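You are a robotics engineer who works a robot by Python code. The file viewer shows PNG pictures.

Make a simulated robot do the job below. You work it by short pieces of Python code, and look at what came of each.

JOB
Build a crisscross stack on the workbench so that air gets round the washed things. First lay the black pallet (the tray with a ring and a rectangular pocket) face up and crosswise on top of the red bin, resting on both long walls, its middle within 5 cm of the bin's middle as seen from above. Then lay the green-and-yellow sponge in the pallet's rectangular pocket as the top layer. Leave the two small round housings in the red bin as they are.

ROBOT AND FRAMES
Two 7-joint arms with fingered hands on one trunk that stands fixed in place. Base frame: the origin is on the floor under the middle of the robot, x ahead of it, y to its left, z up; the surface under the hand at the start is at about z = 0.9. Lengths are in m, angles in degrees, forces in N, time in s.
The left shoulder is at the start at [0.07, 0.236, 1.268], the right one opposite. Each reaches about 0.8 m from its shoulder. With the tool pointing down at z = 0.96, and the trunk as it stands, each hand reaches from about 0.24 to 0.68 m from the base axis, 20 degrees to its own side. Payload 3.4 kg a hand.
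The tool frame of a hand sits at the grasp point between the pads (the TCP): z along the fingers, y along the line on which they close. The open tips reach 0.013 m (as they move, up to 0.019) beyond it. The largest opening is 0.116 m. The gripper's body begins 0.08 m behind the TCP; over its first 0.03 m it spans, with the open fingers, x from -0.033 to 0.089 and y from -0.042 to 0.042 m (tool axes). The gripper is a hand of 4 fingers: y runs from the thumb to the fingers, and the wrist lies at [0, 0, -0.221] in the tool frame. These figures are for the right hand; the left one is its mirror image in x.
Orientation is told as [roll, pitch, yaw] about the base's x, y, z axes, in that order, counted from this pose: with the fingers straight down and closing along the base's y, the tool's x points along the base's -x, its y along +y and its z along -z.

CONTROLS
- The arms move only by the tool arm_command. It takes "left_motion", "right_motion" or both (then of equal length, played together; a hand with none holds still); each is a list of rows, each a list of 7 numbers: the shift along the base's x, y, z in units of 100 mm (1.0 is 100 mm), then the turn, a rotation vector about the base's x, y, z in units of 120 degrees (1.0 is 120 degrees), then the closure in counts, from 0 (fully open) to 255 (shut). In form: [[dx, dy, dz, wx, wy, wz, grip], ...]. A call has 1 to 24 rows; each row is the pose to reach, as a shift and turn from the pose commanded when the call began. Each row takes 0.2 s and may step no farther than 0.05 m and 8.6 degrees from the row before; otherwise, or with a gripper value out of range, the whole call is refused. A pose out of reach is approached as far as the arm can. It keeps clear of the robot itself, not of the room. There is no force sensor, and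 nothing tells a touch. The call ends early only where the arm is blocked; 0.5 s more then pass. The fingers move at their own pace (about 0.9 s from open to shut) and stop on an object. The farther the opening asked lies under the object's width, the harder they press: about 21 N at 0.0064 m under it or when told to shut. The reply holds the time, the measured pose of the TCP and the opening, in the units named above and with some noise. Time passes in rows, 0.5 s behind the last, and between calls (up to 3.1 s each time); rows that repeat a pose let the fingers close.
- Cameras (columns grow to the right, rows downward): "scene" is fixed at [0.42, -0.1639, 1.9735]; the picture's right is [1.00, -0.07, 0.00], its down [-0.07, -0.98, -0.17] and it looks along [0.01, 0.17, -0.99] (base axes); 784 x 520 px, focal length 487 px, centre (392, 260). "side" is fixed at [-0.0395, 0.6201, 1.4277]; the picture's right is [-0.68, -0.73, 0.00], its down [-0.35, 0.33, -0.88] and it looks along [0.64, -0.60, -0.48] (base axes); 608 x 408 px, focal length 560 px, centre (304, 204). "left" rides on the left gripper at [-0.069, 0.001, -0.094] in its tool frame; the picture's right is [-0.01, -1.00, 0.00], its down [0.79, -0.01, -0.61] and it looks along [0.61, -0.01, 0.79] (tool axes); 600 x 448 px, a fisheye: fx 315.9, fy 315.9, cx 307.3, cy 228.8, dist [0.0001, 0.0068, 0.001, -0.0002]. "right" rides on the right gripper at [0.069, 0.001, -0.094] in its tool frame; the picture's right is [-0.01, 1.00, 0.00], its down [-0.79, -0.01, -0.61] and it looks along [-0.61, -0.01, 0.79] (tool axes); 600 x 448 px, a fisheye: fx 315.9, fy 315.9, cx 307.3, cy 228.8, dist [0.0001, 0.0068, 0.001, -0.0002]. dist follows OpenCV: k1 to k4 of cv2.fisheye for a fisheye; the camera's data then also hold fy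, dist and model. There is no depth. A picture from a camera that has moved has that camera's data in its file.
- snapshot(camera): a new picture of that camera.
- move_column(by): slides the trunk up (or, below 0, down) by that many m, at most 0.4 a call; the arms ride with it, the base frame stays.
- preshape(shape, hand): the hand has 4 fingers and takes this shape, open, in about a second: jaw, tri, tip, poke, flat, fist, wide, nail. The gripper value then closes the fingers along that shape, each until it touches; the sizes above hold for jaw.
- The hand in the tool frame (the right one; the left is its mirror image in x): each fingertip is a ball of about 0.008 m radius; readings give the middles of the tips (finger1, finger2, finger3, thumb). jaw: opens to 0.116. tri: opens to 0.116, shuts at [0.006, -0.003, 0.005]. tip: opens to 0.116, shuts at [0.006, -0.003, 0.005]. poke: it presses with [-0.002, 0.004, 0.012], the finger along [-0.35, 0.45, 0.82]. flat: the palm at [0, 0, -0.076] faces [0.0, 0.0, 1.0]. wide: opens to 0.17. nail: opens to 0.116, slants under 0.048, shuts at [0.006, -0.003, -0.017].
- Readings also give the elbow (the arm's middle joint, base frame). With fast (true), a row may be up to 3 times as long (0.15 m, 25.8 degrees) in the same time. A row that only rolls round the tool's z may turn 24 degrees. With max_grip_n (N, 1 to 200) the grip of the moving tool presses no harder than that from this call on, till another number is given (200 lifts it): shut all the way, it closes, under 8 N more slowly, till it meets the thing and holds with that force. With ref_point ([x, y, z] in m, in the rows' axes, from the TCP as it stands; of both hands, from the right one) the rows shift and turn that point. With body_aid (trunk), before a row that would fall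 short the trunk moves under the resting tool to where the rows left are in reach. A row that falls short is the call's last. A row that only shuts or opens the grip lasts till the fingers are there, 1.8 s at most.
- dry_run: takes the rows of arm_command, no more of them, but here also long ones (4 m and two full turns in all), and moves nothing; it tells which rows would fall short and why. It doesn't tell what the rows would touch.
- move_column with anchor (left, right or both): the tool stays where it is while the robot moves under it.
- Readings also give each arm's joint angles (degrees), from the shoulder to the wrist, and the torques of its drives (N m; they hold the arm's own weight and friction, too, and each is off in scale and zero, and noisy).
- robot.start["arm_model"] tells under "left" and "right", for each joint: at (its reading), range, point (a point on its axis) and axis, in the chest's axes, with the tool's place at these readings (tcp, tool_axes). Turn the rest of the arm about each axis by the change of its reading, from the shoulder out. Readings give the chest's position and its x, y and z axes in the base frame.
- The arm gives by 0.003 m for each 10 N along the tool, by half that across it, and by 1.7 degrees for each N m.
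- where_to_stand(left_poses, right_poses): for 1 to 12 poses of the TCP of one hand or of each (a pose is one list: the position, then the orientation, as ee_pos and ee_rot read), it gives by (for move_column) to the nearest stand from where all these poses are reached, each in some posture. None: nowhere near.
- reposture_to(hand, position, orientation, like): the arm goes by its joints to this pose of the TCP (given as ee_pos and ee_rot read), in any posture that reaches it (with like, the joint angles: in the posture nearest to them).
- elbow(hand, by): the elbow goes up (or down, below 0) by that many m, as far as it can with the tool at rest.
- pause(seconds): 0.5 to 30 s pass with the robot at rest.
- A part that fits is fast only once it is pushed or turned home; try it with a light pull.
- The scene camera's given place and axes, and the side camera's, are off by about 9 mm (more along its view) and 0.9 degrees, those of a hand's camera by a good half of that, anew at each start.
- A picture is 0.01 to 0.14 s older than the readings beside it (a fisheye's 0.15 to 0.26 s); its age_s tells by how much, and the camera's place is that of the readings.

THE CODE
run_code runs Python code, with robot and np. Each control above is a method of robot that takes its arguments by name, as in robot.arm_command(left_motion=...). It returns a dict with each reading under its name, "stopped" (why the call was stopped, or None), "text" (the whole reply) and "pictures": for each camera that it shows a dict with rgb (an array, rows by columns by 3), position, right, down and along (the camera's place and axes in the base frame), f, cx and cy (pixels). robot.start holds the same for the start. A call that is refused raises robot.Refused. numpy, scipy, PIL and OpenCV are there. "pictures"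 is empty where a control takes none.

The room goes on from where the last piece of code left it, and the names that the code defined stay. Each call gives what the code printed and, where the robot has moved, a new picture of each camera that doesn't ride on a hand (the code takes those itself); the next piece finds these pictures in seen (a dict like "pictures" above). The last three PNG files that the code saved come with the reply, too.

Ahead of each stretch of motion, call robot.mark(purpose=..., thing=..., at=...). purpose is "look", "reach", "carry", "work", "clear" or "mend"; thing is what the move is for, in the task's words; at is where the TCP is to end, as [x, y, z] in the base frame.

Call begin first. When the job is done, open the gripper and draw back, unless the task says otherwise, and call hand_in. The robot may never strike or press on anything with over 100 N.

Request:
begin()

```text
The code runs in /workdir/runs/start0.
clock: 0.0
left_ee_pos: [0.4102, 0.2541, 1.2668]
left_ee_rot: [-0.1, 0.1, 0.1]
left_opening: 0.1156
left_shape: jaw
left_fingertips: [[-0.0189, 0.066, 0.0048], [0.0187, 0.0662, 0.0052], [0.0184, -0.0666, 0.0055], [-0.0191, -0.0661, 0.0051]]
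left_joint angles: [-18.8, 132.9, 41.8, 103.7, -47.2, 93.5, -52.0]
left_joint torques: [7.89, 4.44, 5.06, -3.24, -0.08, -0.04, -0.05]
left_elbow: [0.1538, 0.4228, 1.4494]
right_ee_pos: [0.5087, -0.1269, 1.1812]
right_ee_rot: [0.0, 0.2, 0.0]
right_opening: 0.1158
right_shape: jaw
right_fingertips: [[0.0193, 0.066, 0.0053], [-0.0196, 0.0662, 0.0055], [-0.0199, -0.066, 0.0051], [0.0194, -0.0663, 0.0047]]
right_joint angles: [89.0, 27.0, -64.0, 83.4, -94.2, 115.2, 145.2]
right_joint torques: [14.53, 0.07, 5.94, 1.14, -0.01, 0.2, 0.0]
right_elbow: [0.3266, -0.3362, 1.2733]
trunk travel left (down, up): [-0.775, 0.165]
chest position: [0.0034, 0.0013, 1.268]
chest axes: [[1.0, 0.0, -0.0028], [0.0, 1.0, -0.0005], [0.0028, 0.0005, 1.0]]
at 0 s; pictures: scene, side
```

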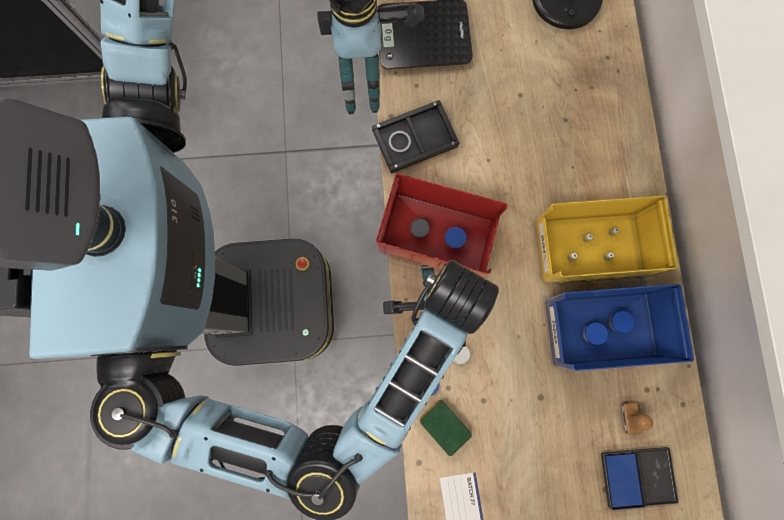

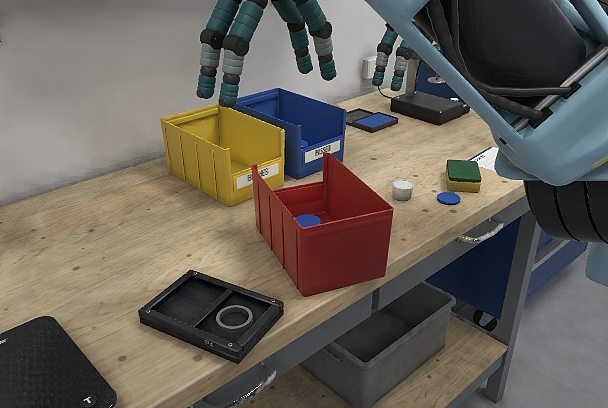

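```python
import numpy as np, cv2, json
from PIL import Image
print(robot.start.keys())
print(robot.start['arm_model'])
P={}
for c in ['scene','side','left','right']:
    r=robot.snapshot(camera=c)
    P[c]=r['pictures'][c]
    print(c,{k:v for k,v in P[c].items() if k!='rgb'})
def crop(pic,box,s,name):
    im=Image.fromarray(pic['rgb']).crop(box)
    im=im.resize((im.width*s,im.height*s),Image.LANCZOS); im.save(name)
crop(P['scene'],(350,80,530,290),5,'a.png')
Image.fromarray(np.hstack([P['left']['rgb'],P['right']['rgb']])).save('b.png')
crop(P['side'],(120,130,420,380),4,'c.png')
```

```text
dict_keys(['stopped', 'text', 'clock', 'left_ee_pos', 'left_ee_rot', 'left_opening', 'left_shape', 'left_fingertips', 'left_joint angles', 'left_joint torques', 'left_elbow', 'right_ee_pos', 'right_ee_rot', 'right_opening', 'right_shape', 'right_fingertips', 'right_joint angles', 'right_joint torques', 'right_elbow', 'trunk travel left (down, up)', 'chest position', 'chest axes', 'pictures', 'arm_model'])
{'left': {'at': [-18.77, 132.92, 41.76, 103.73, -47.21, 93.48, -52.01], 'range': [[-66.0, 170.0], [-23.0, 147.0], [-147.0, 147.0], [2.0, 144.0], [-164.0, 164.0], [-115.0, 115.0], [-172.0, 172.0]], 'point': [[0.0665, 0.1686, 0.0004], [0.0665, 0.2355, 0.0004], [0.0843, 0.2955, 0.0534], [0.1507, 0.4227, 0.1834], [0.239, 0.3803, 0.2092], [0.4012, 0.2535, 0.2224], [0.4015, 0.2535, 0.1674]], 'axis': [[0.0, -1.0, -0.0005], [0.9477, 0.0002, -0.3191], [-0.2173, -0.732, -0.6457], [0.4569, 0.5083, -0.73], [-0.7863, 0.6145, -0.0643], [0.6155, 0.7881, 0.0034], [-0.0049, -0.0005, 1.0]], 'slides': [False, False, False, False, False, False, False], 'tcp': [0.4023, 0.2536, 0.001], 'tool_axes': [[-1.0, 0.0, -0.0049], [0.0, 1.0, 0.0005], [0.0049, 0.0005, -1.0]]}, 'right': {'at': [88.99, 27.01, -63.99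, 83.41, -94.21, 115.2, 145.21], 'range': [[-66.0, 170.0], [-23.0, 147.0], [-147.0, 147.0], [2.0, 144.0], [-164.0, 164.0], [-115.0, 115.0], [-172.0, 172.0]], 'point': [[0.0665, -0.1698, 0.0002], [0.0665, -0.2367, 0.0002], [0.1396, -0.274, -0.0009], [0.322, -0.338, 0.0089], [0.396, -0.2814, 0.0487], [0.5021, -0.128, 0.1371], [0.5023, -0.128, 0.0821]], 'axis': [[0.0, -1.0, -0.0005], [-0.0149, 0.0005, -0.9999], [0.8908, -0.4541, -0.0135], [-0.1857, -0.3911, 0.9014], [0.5141, 0.7431, 0.4284], [-0.8215, 0.5703, -0.0034], [0.0044, 0.0005, -1.0]], 'slides': [False, False, False, False, False, False, False], 'tcp': [0.5031, -0.1279, -0.0843], 'tool_axes': [[-1.0, -0.0003, -0.0044], [-0.0003, 1.0, 0.0005], [0.0044, 0.0005, -1.0]]}}
scene {'position': array([ 0.42  , -0.1639,  1.9735]), 'right': array([ 0.9973, -0.0729,  0.    ]), 'down': array([-0.0719, -0.9834, -0.1666]), 'along': array([ 0.0122,  0.1662, -0.986 ]), 'f': 486.8, 'cx': 392.0, 'cy': 260.0, 'age_s': 0.035}
side {'position': array([-0.0395,  0.6201,  1.4277]), 'right': array([-0.6833, -0.7302,  0.    ]), 'down': array([-0.349 ,  0.3265, -0.8784]), 'along': array([ 0.6414, -0.6002, -0.4779]), 'f': 560.5, 'cx': 304.0, 'cy': 204.0, 'age_s': 0.028}
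left {'position': array([0.4783, 0.255 , 1.3617]), 'right': array([ 9.3e-03, -1.0e+00, -8.0e-04]), 'down': array([-0.7945, -0.0078,  0.6071]), 'along': array([-0.6071, -0.005 , -0.7946]), 'f': 315.9, 'cx': 307.3, 'cy': 228.8, 'fy': 315.9, 'dist': array([ 0.0001,  0.0068,  0.001 , -0.0002]), 'model': 'fisheye', 'age_s': 0.226}
right {'position': array([ 0.4407, -0.1261,  1.2754]), 'right': array([ 0.0097,  1.    , -0.0011]), 'down': array([ 0.7953, -0.007 ,  0.6061]), 'along': array([ 0.6061, -0.0068, -0.7953]), 'f': 315.9, 'cx': 307.3, 'cy': 228.8, 'fy': 315.9, 'dist': array([ 0.0001,  0.0068,  0.001 , -0.0002]), 'model': 'fisheye', 'age_s': 0.228}
at 0 s; pictures: a.png, b.png, c.png
```

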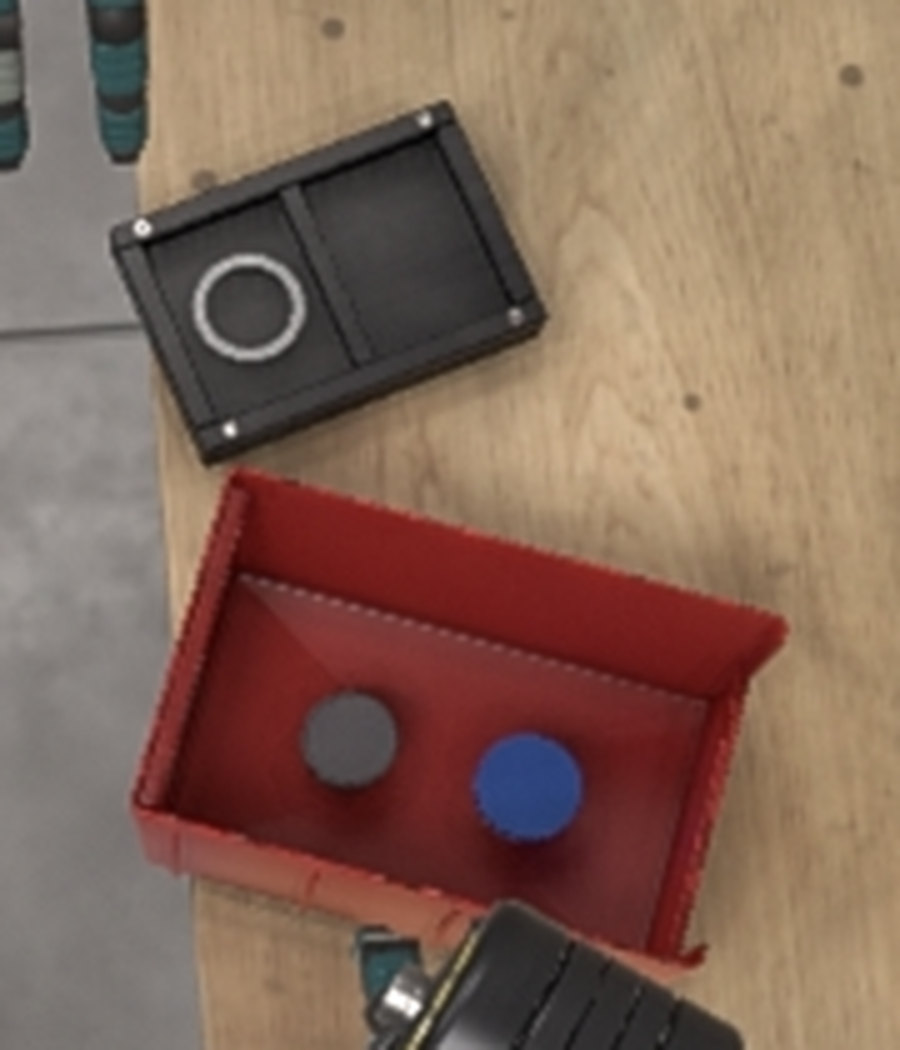

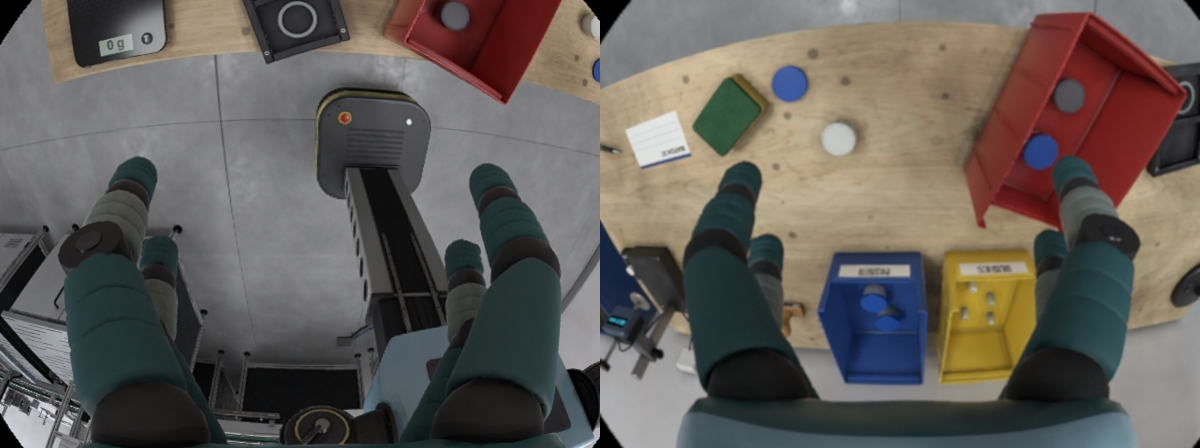

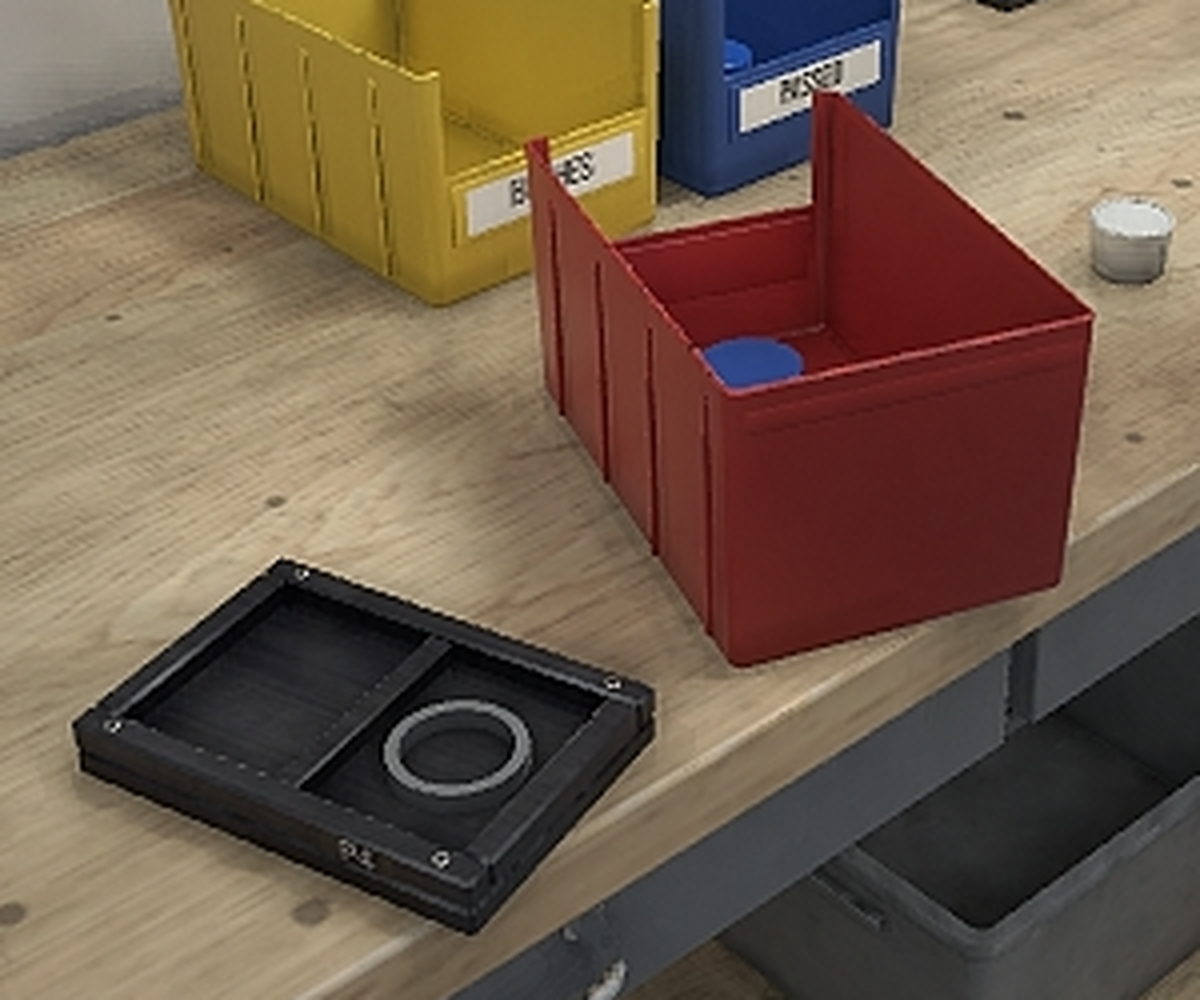

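```python
def ray(pic,u,v):
    if pic.get('model')=='fisheye':
        x=(u-pic['cx'])/pic['f']; y=(v-pic['cy'])/pic['fy']
        td=np.hypot(x,y); k=pic['dist']; t=td
        for _ in range(20): t=td/(1+k[0]*t**2+k[1]*t**4+k[2]*t**6+k[3]*t**8)
        s=np.sin(t)/max(td,1e-9)
        d=np.array([x*s,y*s,np.cos(t)])
    else:
        d=np.array([(u-pic['cx'])/pic['f'],(v-pic['cy'])/pic['f'],1.])
    w=d[0]*np.array(pic['right'])+d[1]*np.array(pic['down'])+d[2]*np.array(pic['along'])
    return np.array(pic['position']),w/np.linalg.norm(w)
def proj(pic,p):
    q=np.array(p,float)-np.array(pic['position'])
    x,y,z=q@pic['right'],q@pic['down'],q@pic['along']
    if pic.get('model')=='fisheye':
        r=np.hypot(x,y); t=np.arctan2(r,z); k=pic['dist']
        td=t*(1+k[0]*t**2+k[1]*t**4+k[2]*t**6+k[3]*t**8)
        return np.array([pic['cx']+pic['f']*td*x/r,pic['cy']+pic['fy']*td*y/r])
    return np.array([pic['cx']+pic['f']*x/z,pic['cy']+pic['f']*y/z])
def onz(pic,u,v,z):
    o,d=ray(pic,u,v); return o+d*(z-o[2])/d[2]
def tri(*obs):
    A=np.zeros((3,3));b=np.zeros(3);R=[]
    for pic,u,v in obs:
        o,d=ray(pic,u,v);M=np.eye(3)-np.outer(d,d);A+=M;b+=M@o;R.append((o,M))
    p=np.linalg.solve(A,b)
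    return p,[round(float(np.linalg.norm(M@(p-o))),4) for o,M in R]
np.set_printoptions(precision=4,suppress=True)
sc=lambda x,y:(P['scene'],350+x/5,80+y/5)
sd=lambda x,y:(P['side'],120+x/4,130+y/4)
for n,a,b in [('A',(143,228),(441,859)),('B',(426,120),(113,725)),('C',(515,315),(302,573)),('D',(230,429),(613,683)),('ring',(249,307),(457,748)),
  ('bin nearL',(236,470),(727,392)),('bin nearR',(135,806),(1092,314)),('bin farL',(786,620),(530,143)),('bin farR',(700,966),(832,92)),('blue',(528,787),(750,362))]:
    print(n,*tri(sc(*a),sd(*b)))
crop(P['left'],(200,0,580,120),4,'a.png')
crop(P['right'],(340,0,600,250),4,'b.png')
crop(P['right'],(60,40,280,180),6,'c.png')
```

```text
A [0.4224 0.3212 0.9304] [0.0037, 0.0037]
B [0.5554 0.3638 0.9294] [0.0046, 0.0046]
C [0.5868 0.2664 0.9294] [0.005, 0.005]
D [0.4544 0.2229 0.9293] [0.0041, 0.0041]
ring [0.4677 0.2817 0.9254] [0.004, 0.004]
bin nearL [0.4524 0.1689 1.0278] [0.0036, 0.0036]
bin nearR [0.4015 0.0331 1.0277] [0.004, 0.004]
bin farL [0.6665 0.0884 1.0268] [0.0059, 0.0059]
bin farR [ 0.6178 -0.0476  1.0251] [0.0052, 0.0052]
blue [0.5704 0.0468 0.9412] [0.0043, 0.0043]
at 0 s; pictures: a.png, b.png, c.png
```

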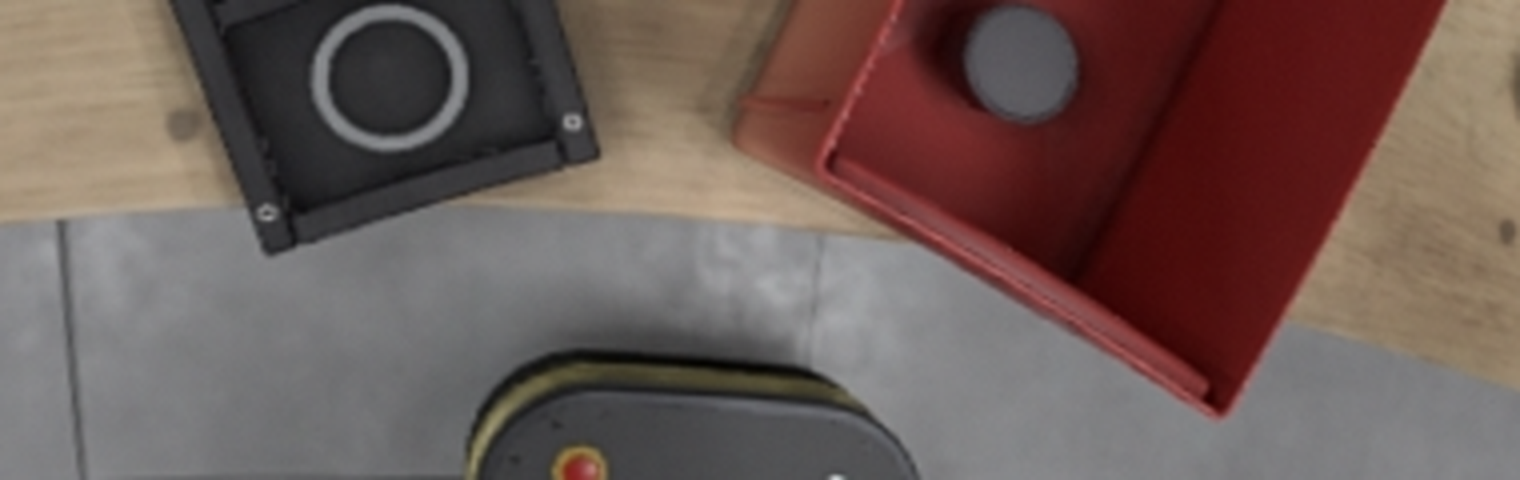

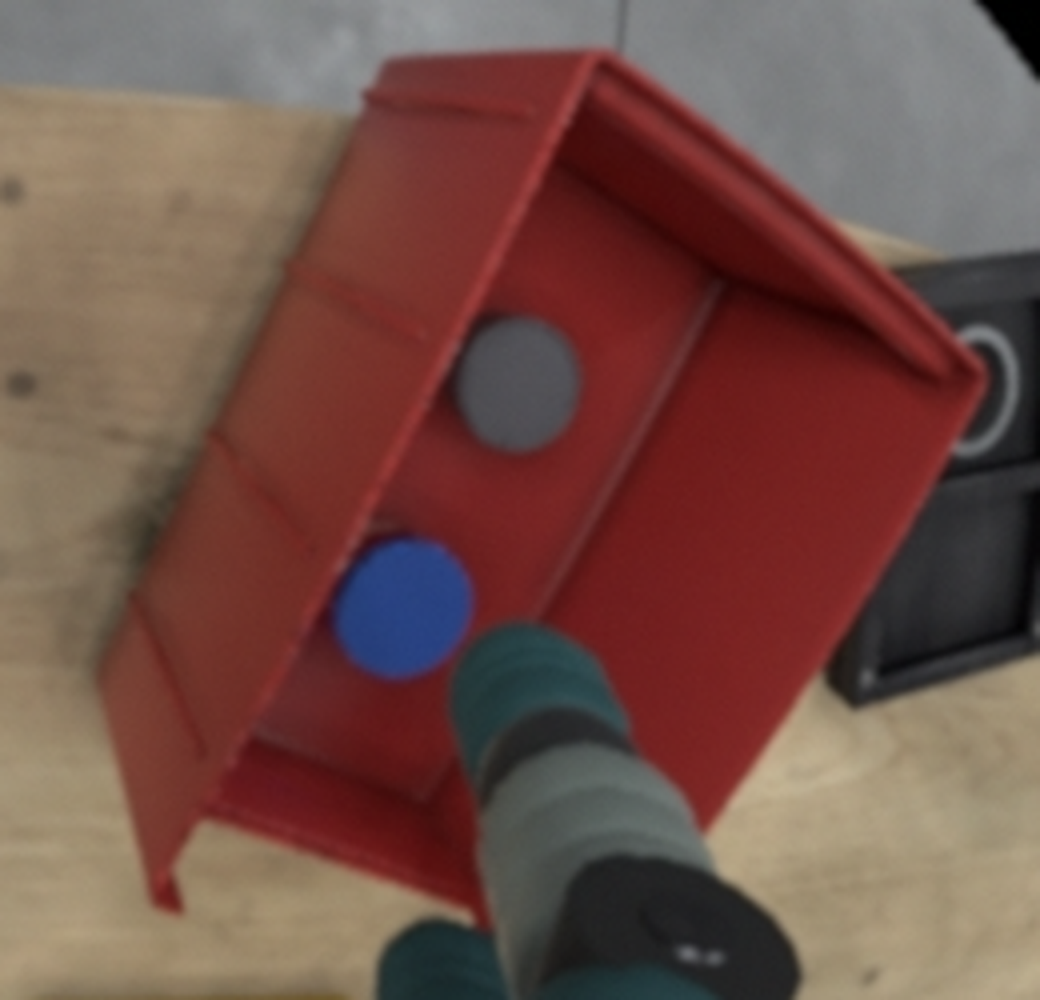

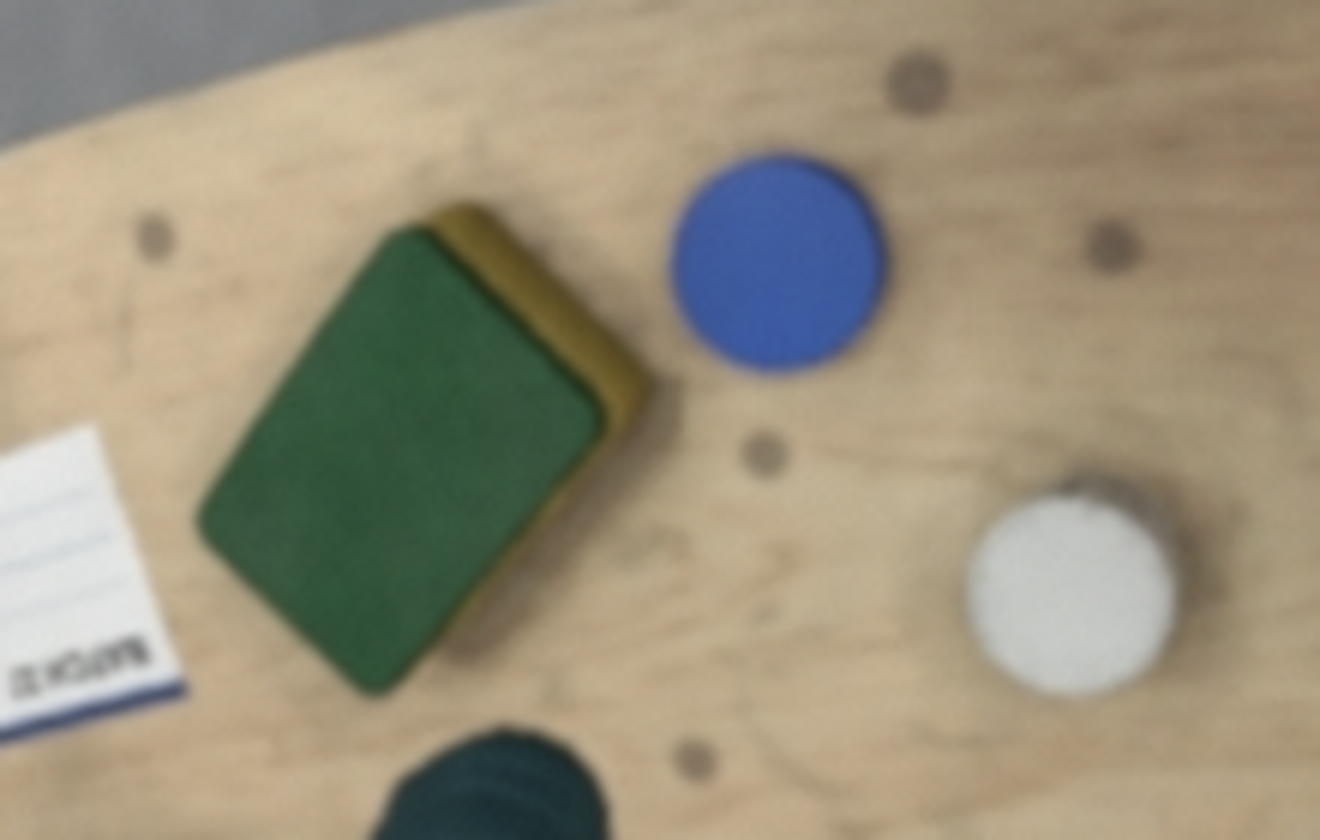

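```python
crop(P['scene'],(390,320,540,520),5,'a.png')
crop(P['side'],(370,130,520,230),8,'b.png')
crop(P['side'],(125,255,295,375),8,'c.png')
```

```text
at 0 s; pictures: a.png, b.png, c.png
```

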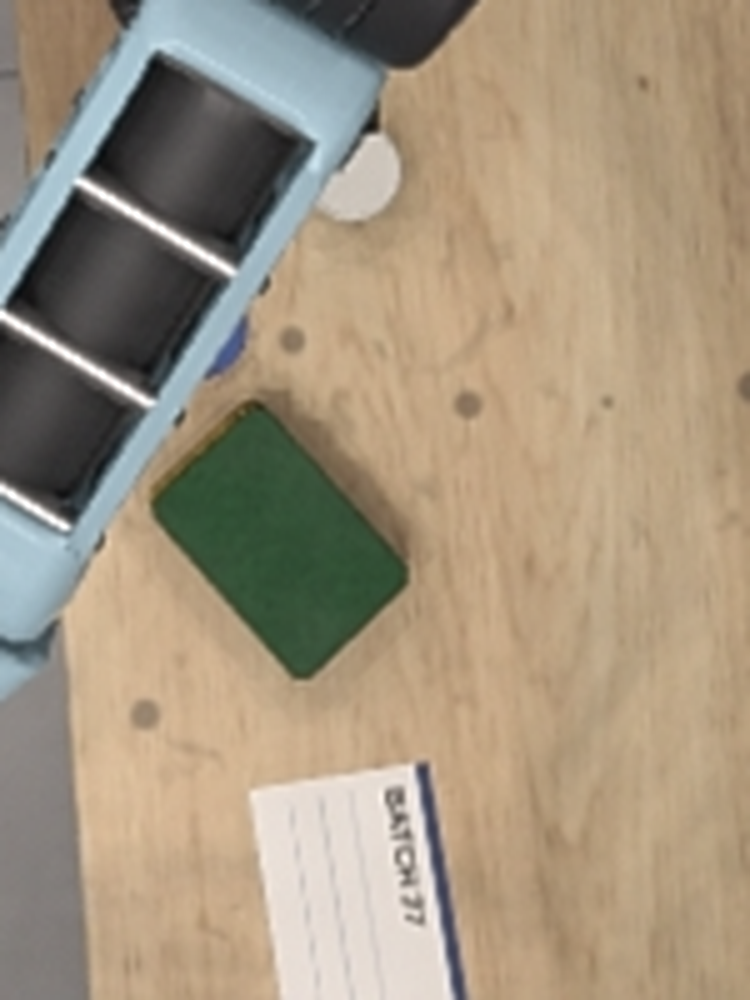

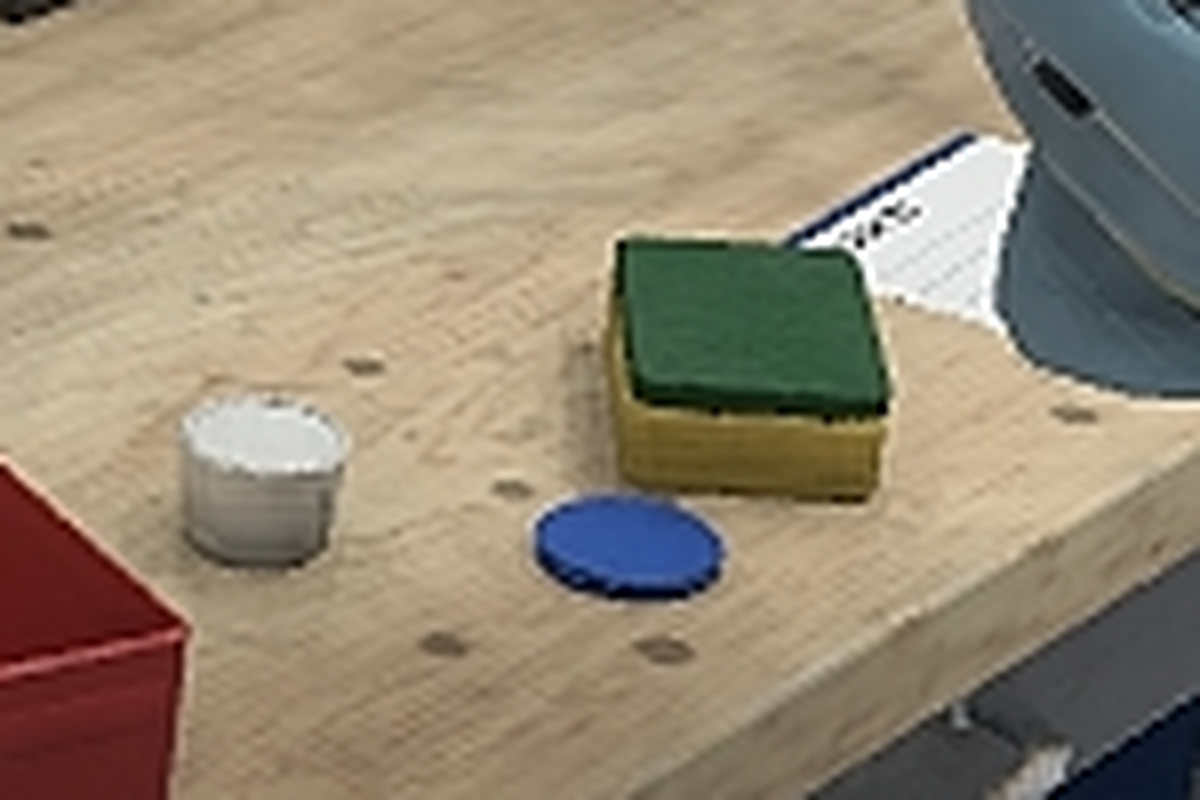

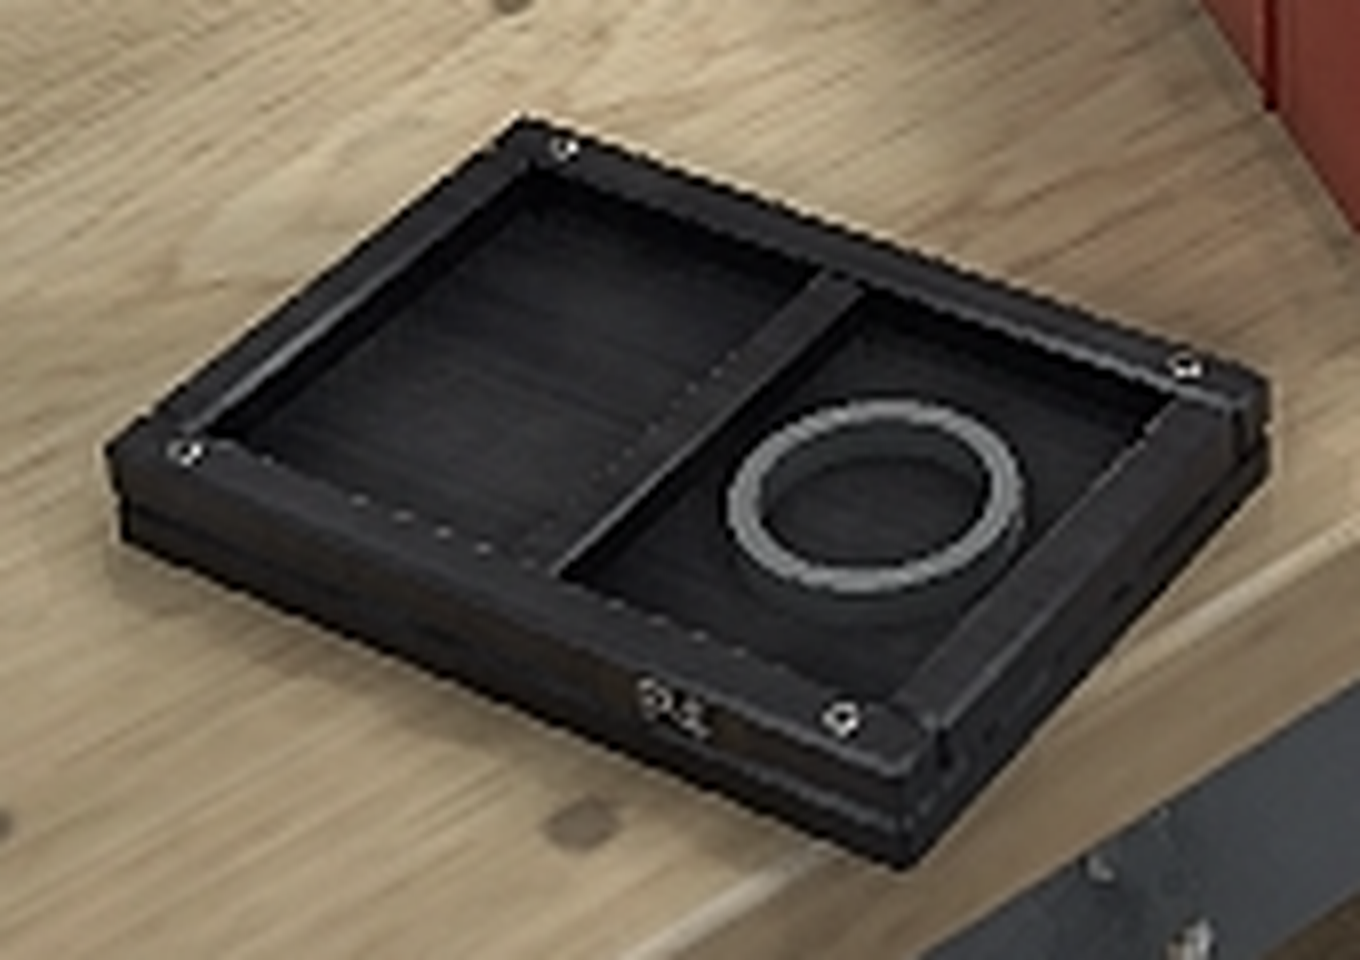

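```python
crop(P['scene'],(325,70,405,130),12,'a.png')
crop(P['side'],(185,30,425,120),6,'b.png')
from scipy.spatial.transform import Rotation as Rot
R0=np.diag([-1.,1,-1])
def Rtool(rpy): return Rot.from_euler('xyz',rpy,degrees=True).as_matrix()@R0
S=robot.start
tips={}
for h in ['left','right']:
    for i,t in enumerate(S[h+'_fingertips']):
        p=np.array(S[h+'_ee_pos'])+Rtool(S[h+'_ee_rot'])@np.array(t); tips[h,i]=p
        print(h,i,p,(proj(P['scene'],p)-[325,70])*12,(proj(P['side'],p)-[185,30])*6)
```

```text
left 0 [0.429  0.3201 1.2619] [ 607.3475 -394.0244] [106.8197 348.5575]
left 1 [0.3914 0.3203 1.2615] [ 327.1721 -374.7618] [240.2431 401.8486]
left 2 [0.3919 0.1875 1.2614] [391.8469 551.8241] [829.4143 247.8869]
left 3 [0.4294 0.188  1.2618] [678.9713 526.9113] [688.2142 207.8073]
right 0 [ 0.4894 -0.0609  1.176 ] [1252.0021 2473.1158] [1240.3021  324.3343]
right 1 [ 0.5283 -0.0607  1.1756] [1532.8843 2451.6022] [1124.9585  294.7132]
right 2 [ 0.5286 -0.1929  1.176 ] [1627.8658 3425.9927] [1424.5018  205.0207]
right 3 [ 0.4893 -0.1932  1.1766] [1336.2827 3450.1946] [1539.5687  229.2956]
at 0 s; pictures: a.png, b.png
```

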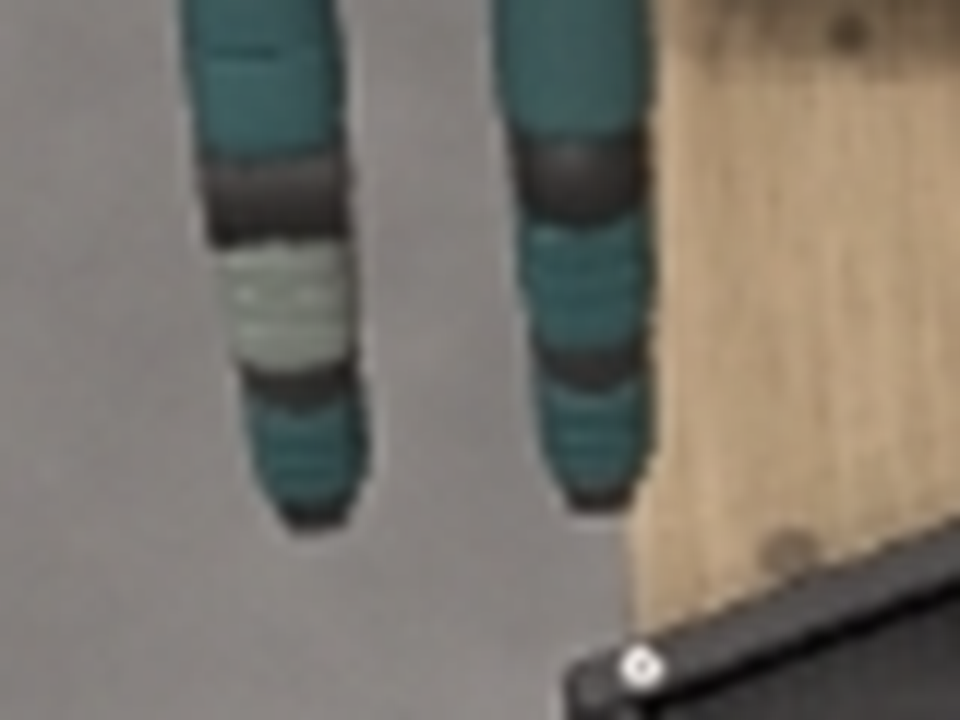

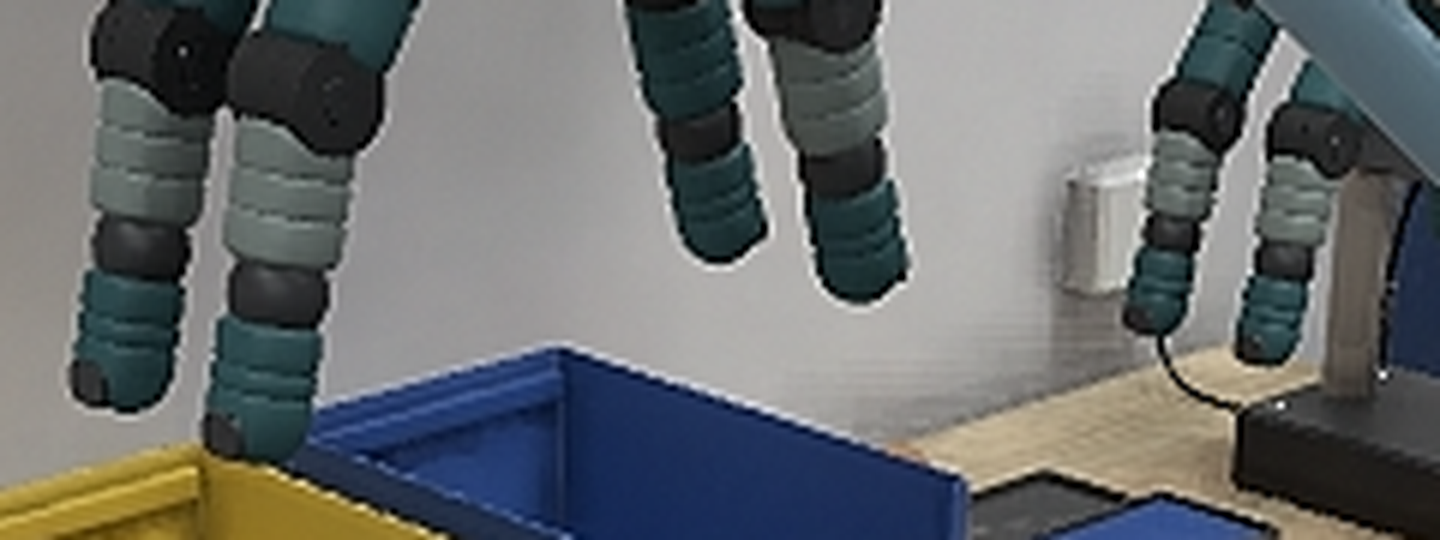

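```python
from scipy.optimize import least_squares
def C(cam,x0,y0,s): return lambda x,y:(cam,x0+x/s,y0+y/s)
s1=C('scene',350,80,5); s2=C('scene',390,320,5); s3=C('scene',325,70,12)
d1=C('side',120,130,4); d2=C('side',370,130,8); d3=C('side',125,255,8); d4=C('side',185,30,6)
l1=C('left',200,0,4); r1=C('right',340,0,4); r2=C('right',60,40,6)
obs={
'A':[s3(641,665),d3(842,718),l1(267,212)],
'B':[s1(426,120),d3(185,451)],
'C':[s1(515,315),d3(564,148),r1(867,678)],
'D':[s1(230,429),d3(1185,366),l1(572,122)],
'ring':[s1(249,307),d3(875,495),l1(390,78)],
'k1':[s3(790,553),d3(583,824),l1(183,124)],
'k2':[s1(692,402),d1(275,501),r1(870,975)],
'k3':[s1(333,28),d1(8,912)],
'k4':[s2(292,340),d2(513,488),r2(765,454)],
'k5':[s2(468,404),d2(363,366),r2(695,761)],
'k6':[s2(145,714),d2(1074,413),r2(155,238)],
'k7':[d2(443,644),r2(1112,246)],
'k8':[d2(664,651),r2(918,84)],
'white':[s2(355,175),d2(265,435),r2(1072,596)],
'lid':[d2(629,542),r2(778,263)],
'grey':[s1(350,738),l1(1021,63),r1(519,384)],
'blue':[s1(528,787),r1(403,608)],
'bNL':[s1(237,473),d1(727,392),l1(822,168),r1(983,378)],
'bNR':[s1(137,805),d1(1090,315),l1(1222,410),r1(597,55)],
'bFL':[s1(785,621),d1(530,144)],
'bFR':[s1(698,965),d1(834,93),r1(158,903)],
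}
known={('left',2):[s3(313,480),d4(858,258)],('left',3):[s3(598,462),d4(720,220)],('left',0):[d4(123,368)],('left',1):[d4(256,418)],('right',0):[d4(1270,335)],('right',1):[d4(1155,306)]}
cams=['scene','side','left','right']
def adj(pic,x):
    q=dict(pic); R=Rot.from_rotvec(x[3:]).as_matrix()
    q['position']=np.array(pic['position'])+x[:3]
    for k in ['right','down','along']: q[k]=R@np.array(pic[k])
    return q
names=list(obs)
X0=np.concatenate([np.zeros(24),[0.9]]+[tri(*[(P[c],u,v) for c,u,v in obs[n]])[0] for n in names])
def res(X):
    Q={c:adj(P[c],X[6*i:6*i+6]) for i,c in enumerate(cams)}
    r=[]
    for i,c in enumerate(cams):
        k=1 if i<2 else 0.55
        r+=list(X[6*i:6*i+3]/(0.006*k))+list(X[6*i+3:6*i+6]/(np.radians(0.55)*k))
    for j,n in enumerate(names):
        p=X[25+3*j:28+3*j]
        for c,u,v in obs[n]: r+=list((proj(Q[c],p)-[u,v])/0.5)
        if n[0]=='k': r.append((p[2]-X[24])/0.0003)
    g=lambda n:X[25+3*names.index(n)+2]
    for n in 'BCD': r.append((g(n)-g('A'))/0.0003)
    for n in ['bNR','bFL','bFR']: r.append((g(n)-g('bNL'))/0.001)
    for k,o in known.items():
        for c,u,v in o: r+=list((proj(Q[c],tips[k])-[u,v])/1.5)
    return np.array(r)
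sol=least_squares(res,X0,loss='soft_l1'); X=sol.x
print(sol.cost,len(sol.fun)); print(X[:24].reshape(4,6)); print('table',X[24])
Q={c:adj(P[c],X[6*i:6*i+6]) for i,c in enumerate(cams)}
pt={n:X[25+3*j:28+3*j] for j,n in enumerate(names)}
for n in names: print(n,pt[n],[np.round(proj(Q[c],pt[n])-[u,v],1).tolist() for c,u,v in obs[n]])
for k,o in known.items(): print(k,[np.round(proj(Q[c],tips[k])-[u,v],1).tolist() for c,u,v in o])
```

```text
170.5617058244787 170
[[ 0.002  -0.0048 -0.0027 -0.0065 -0.0076 -0.0028]
 [ 0.0024 -0.0035 -0.0017 -0.0004 -0.0063  0.0084]
 [ 0.0004  0.0042 -0.004   0.0034  0.002   0.0038]
 [-0.0005  0.0001  0.0036  0.0005  0.0046 -0.0066]]
table 0.8983843606133533
A [0.4362 0.314  0.9214] [[0.1, 0.1], [-0.2, 0.2], [0.2, 0.0]]
B [0.5702 0.3579 0.9213] [[-0.1, -0.3], [0.1, -0.2]]
C [0.6019 0.259  0.9213] [[-0.1, 0.3], [0.2, 0.1], [0.6, 0.5]]
D [0.4685 0.2147 0.9214] [[-0.0, 0.2], [-0.1, 0.1], [0.0, -0.0]]
ring [0.4818 0.2738 0.9175] [[-0.0, 0.1], [-0.0, -0.0], [-0.0, -0.0]]
k1 [0.4672 0.3457 0.8983] [[0.1, 0.1], [-0.1, -0.3], [-0.0, 0.3]]
k2 [0.6846 0.2221 0.8985] [[0.3, -0.5], [-0.2, 0.0], [-39.5, -38.0]]
k3 [0.5343 0.4191 0.8984] [[0.2, -0.3], [0.2, 0.1]]
k4 [ 0.5435 -0.2814  0.8984] [[0.1, 0.1], [0.1, 0.2], [0.1, 0.0]]
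k5 [ 0.6158 -0.3134  0.8984] [[0.0, -0.0], [0.2, -0.1], [0.1, 0.1]]
k6 [ 0.4683 -0.4279  0.8984] [[0.3, 0.0], [-0.0, -0.0], [-0.1, -0.2]]
k7 [ 0.5057 -0.2011  0.8984] [[0.3, -0.1], [0.1, 0.1]]
k8 [ 0.468  -0.2376  0.8983] [[-0.0, -0.3], [0.0, -0.1]]
white [ 0.5714 -0.2108  0.9271] [[-0.8, -1.0], [0.0, 0.3], [-0.4, 0.5]]
lid [ 0.5011 -0.2701  0.9033] [[-0.0, -0.0], [-0.0, -0.0]]
grey [0.5095 0.0655 0.9298] [[-0.1, 0.6], [-0.1, -0.1], [0.2, 0.0]]
blue [0.5859 0.0393 0.929 ] [[0.1, 0.1], [0.1, -0.0]]
bNL [0.4652 0.1598 1.0225] [[-0.2, -0.3], [0.6, -0.0], [-0.0, -0.4], [0.1, -0.0]]
bNR [0.4151 0.0235 1.0225] [[-0.0, 0.7], [-0.3, -0.0], [-0.1, 0.1], [0.1, 0.0]]
bFL [0.6807 0.0807 1.0225] [[-0.2, 0.2], [-0.2, -0.1]]
bFR [ 0.6307 -0.0553  1.0226] [[-0.1, -0.0], [-0.5, -0.2], [-0.2, -0.2]]
('left', 2) [[0.6, -0.8], [-0.2, 0.6]]
('left', 3) [[0.9, -1.4], [-0.9, 0.3]]
('left', 0) [[1.1, -0.7]]
('left', 1) [[1.1, -0.2]]
('right', 0) [[0.2, 0.6]]
('right', 1) [[0.0, 0.5]]
at 0 s; pictures: none, as the robot has not moved
```

```python
obs['k2']=obs['k2'][:2]
sol=least_squares(res,X,loss='soft_l1'); X=sol.x
print(sol.cost,'table',X[24]); print(X[:24].reshape(4,6))
Q={c:adj(P[c],X[6*i:6*i+6]) for i,c in enumerate(cams)}
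pt={n:X[25+3*j:28+3*j] for j,n in enumerate(names)}
for n in ['A','B','C','D','ring','bNL','bNR','bFL','bFR','grey','blue','lid','white']: print(n,pt[n])
ZT=X[24]
pc=np.mean([pt[n] for n in 'ABCD'],0)
u=(pt['B']-pt['A']+pt['C']-pt['D']);u[2]=0;u/=np.linalg.norm(u); v=np.array([-u[1],u[0],0])
print('pallet',pc,np.degrees(np.arctan2(u[1],u[0])))
def loc(o,z):
    p=onz(Q[o[0]],o[1],o[2],z)-pc; return np.array([p@u,p@v])
zt=pc[2]
for n in 'ABCD': print(n,(pt[n]-pc)@u,(pt[n]-pc)@v)
print('outer top', [loc(o,zt) for o in [d3(523,117),d3(1270,382),d3(905,775),d3(105,450),l1(268,256),l1(600,157),s1(110,238),s1(446,100),s1(546,313),s1(207,458)]])
print('outer bottom', [loc(o,ZT) for o in [d3(122,540),d3(903,870),d3(1270,480)]])
print('pocket', [loc(o,zt) for o in [d3(535,168),d3(822,268),d3(520,565),d3(212,432)]])
print('pocket scene', [loc(o,zt) for o in [s1(300,184),s1(436,137),s1(511,303),s1(374,356)]])
print('divider', [loc(o,zt-0.003) for o in [d3(822,272),d3(862,290),d3(556,572)]])
bc=np.mean([pt[n] for n in ['bNL','bNR','bFL','bFR']],0)
bu=pt['bFL']-pt['bNL']+pt['bFR']-pt['bNR'];bu[2]=0;print('len',np.linalg.norm(bu)/2);bu/=np.linalg.norm(bu); bv=np.array([-bu[1],bu[0],0])
print('bin',bc,np.degrees(np.arctan2(bu[1],bu[0])),[( (pt[n]-bc)@bu,(pt[n]-bc)@bv) for n in ['bNL','bNR','bFL','bFR']])
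T=lambda *o: tri(*[(Q[c],a,b) for c,a,b in o])
sp=[T(s2(256,400),r2(612,416),d2(632,385)),T(s2(150,507),r2(408,218),d2(889,395)),T(s2(302,685),r2(190,522),d2(853,250)),T(s2(412,576),r2(375,704),d2(617,240))]
for s in sp: print(s)
crop(P['scene'],(365,92,465,180),12,'a.png')
im=np.array(Image.open('a.png')).astype(float); Image.fromarray(np.clip((im/255)**0.6*330-30,0,255).astype(np.uint8)).save('a.png')
im=np.array(Image.open('c.png')).astype(float); Image.fromarray(np.clip((im/255)**0.6*400-30,0,255).astype(np.uint8)).save('c.png')
```

```text
15.700635775792275 table 0.8976287505088867
[[ 0.0014 -0.0037 -0.0024 -0.0078 -0.0087 -0.0025]
 [ 0.0024 -0.0041 -0.0015  0.0002 -0.0061  0.0089]
 [ 0.0005  0.0046 -0.0043  0.0022  0.0011  0.0036]
 [-0.0013 -0.0006  0.0036  0.0022  0.0009 -0.0065]]
A [0.4366 0.3138 0.9212]
B [0.5706 0.3578 0.9211]
C [0.6025 0.2591 0.9212]
D [0.4689 0.2145 0.9212]
ring [0.4823 0.2737 0.9171]
bNL [0.4655 0.1599 1.0225]
bNR [0.4153 0.0234 1.0224]
bFL [0.681  0.0808 1.0224]
bFR [ 0.6313 -0.0553  1.0226]
grey [0.51   0.0655 0.9302]
blue [0.5862 0.0389 0.9304]
lid [ 0.5018 -0.2703  0.9027]
white [ 0.5722 -0.2111  0.9265]
pallet [0.5196 0.2863 0.9212] 18.323967872550117
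A -0.07019173752064495 0.052194701963078675
B 0.07081614617285113 0.05187553549992274
C 0.07011709936257633 -0.051875535499922736
D -0.07074150801478248 -0.052194701963078675
outer top [array([ 0.0838, -0.0564]), array([-0.0865, -0.056 ]), array([-0.0867,  0.0576]), array([0.0831, 0.0588]), array([-0.0847,  0.0573]), array([-0.0847, -0.0577]), array([-0.0858,  0.0532]), array([0.0832, 0.0566]), array([ 0.0839, -0.0559]), array([-0.0852, -0.0605])]
outer bottom [array([0.0863, 0.0561]), array([-0.0832,  0.0557]), array([-0.0853, -0.057 ])]
pocket [array([ 0.0709, -0.0441]), array([ 0.0038, -0.0448]), array([-0.0003,  0.0476]), array([0.0701, 0.046 ])]
pocket scene [array([0.0047, 0.0443]), array([0.0717, 0.0416]), array([ 0.0711, -0.0454]), array([ 0.0034, -0.0449])]
divider [array([ 0.0056, -0.047 ]), array([-0.0042, -0.0461]), array([-0.0044,  0.0434])]
len 0.22975877726914873
bin [0.5483 0.0522 1.0225] -20.091128045905194 [(np.float64(-0.11477663166673477), np.float64(0.0726942997861208)), (np.float64(-0.1149821456024138), np.float64(-0.07269429978612076)), (np.float64(0.11483009848918285), np.float64(0.0724534520911806)), (np.float64(0.11492867877996606), np.float64(-0.07245345209118056))]
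(array([ 0.5241, -0.3009,  0.9284]), [0.0008, 0.0003, 0.0011])
(array([ 0.4757, -0.3397,  0.9295]), [0.0006, 0.001, 0.0005])
(array([ 0.5319, -0.4141,  0.9288]), [0.0005, 0.0006, 0.0006])
(array([ 0.5814, -0.3761,  0.928 ]), [0.0004, 0.0007, 0.0006])
at 0 s; pictures: a.png, c.png
```

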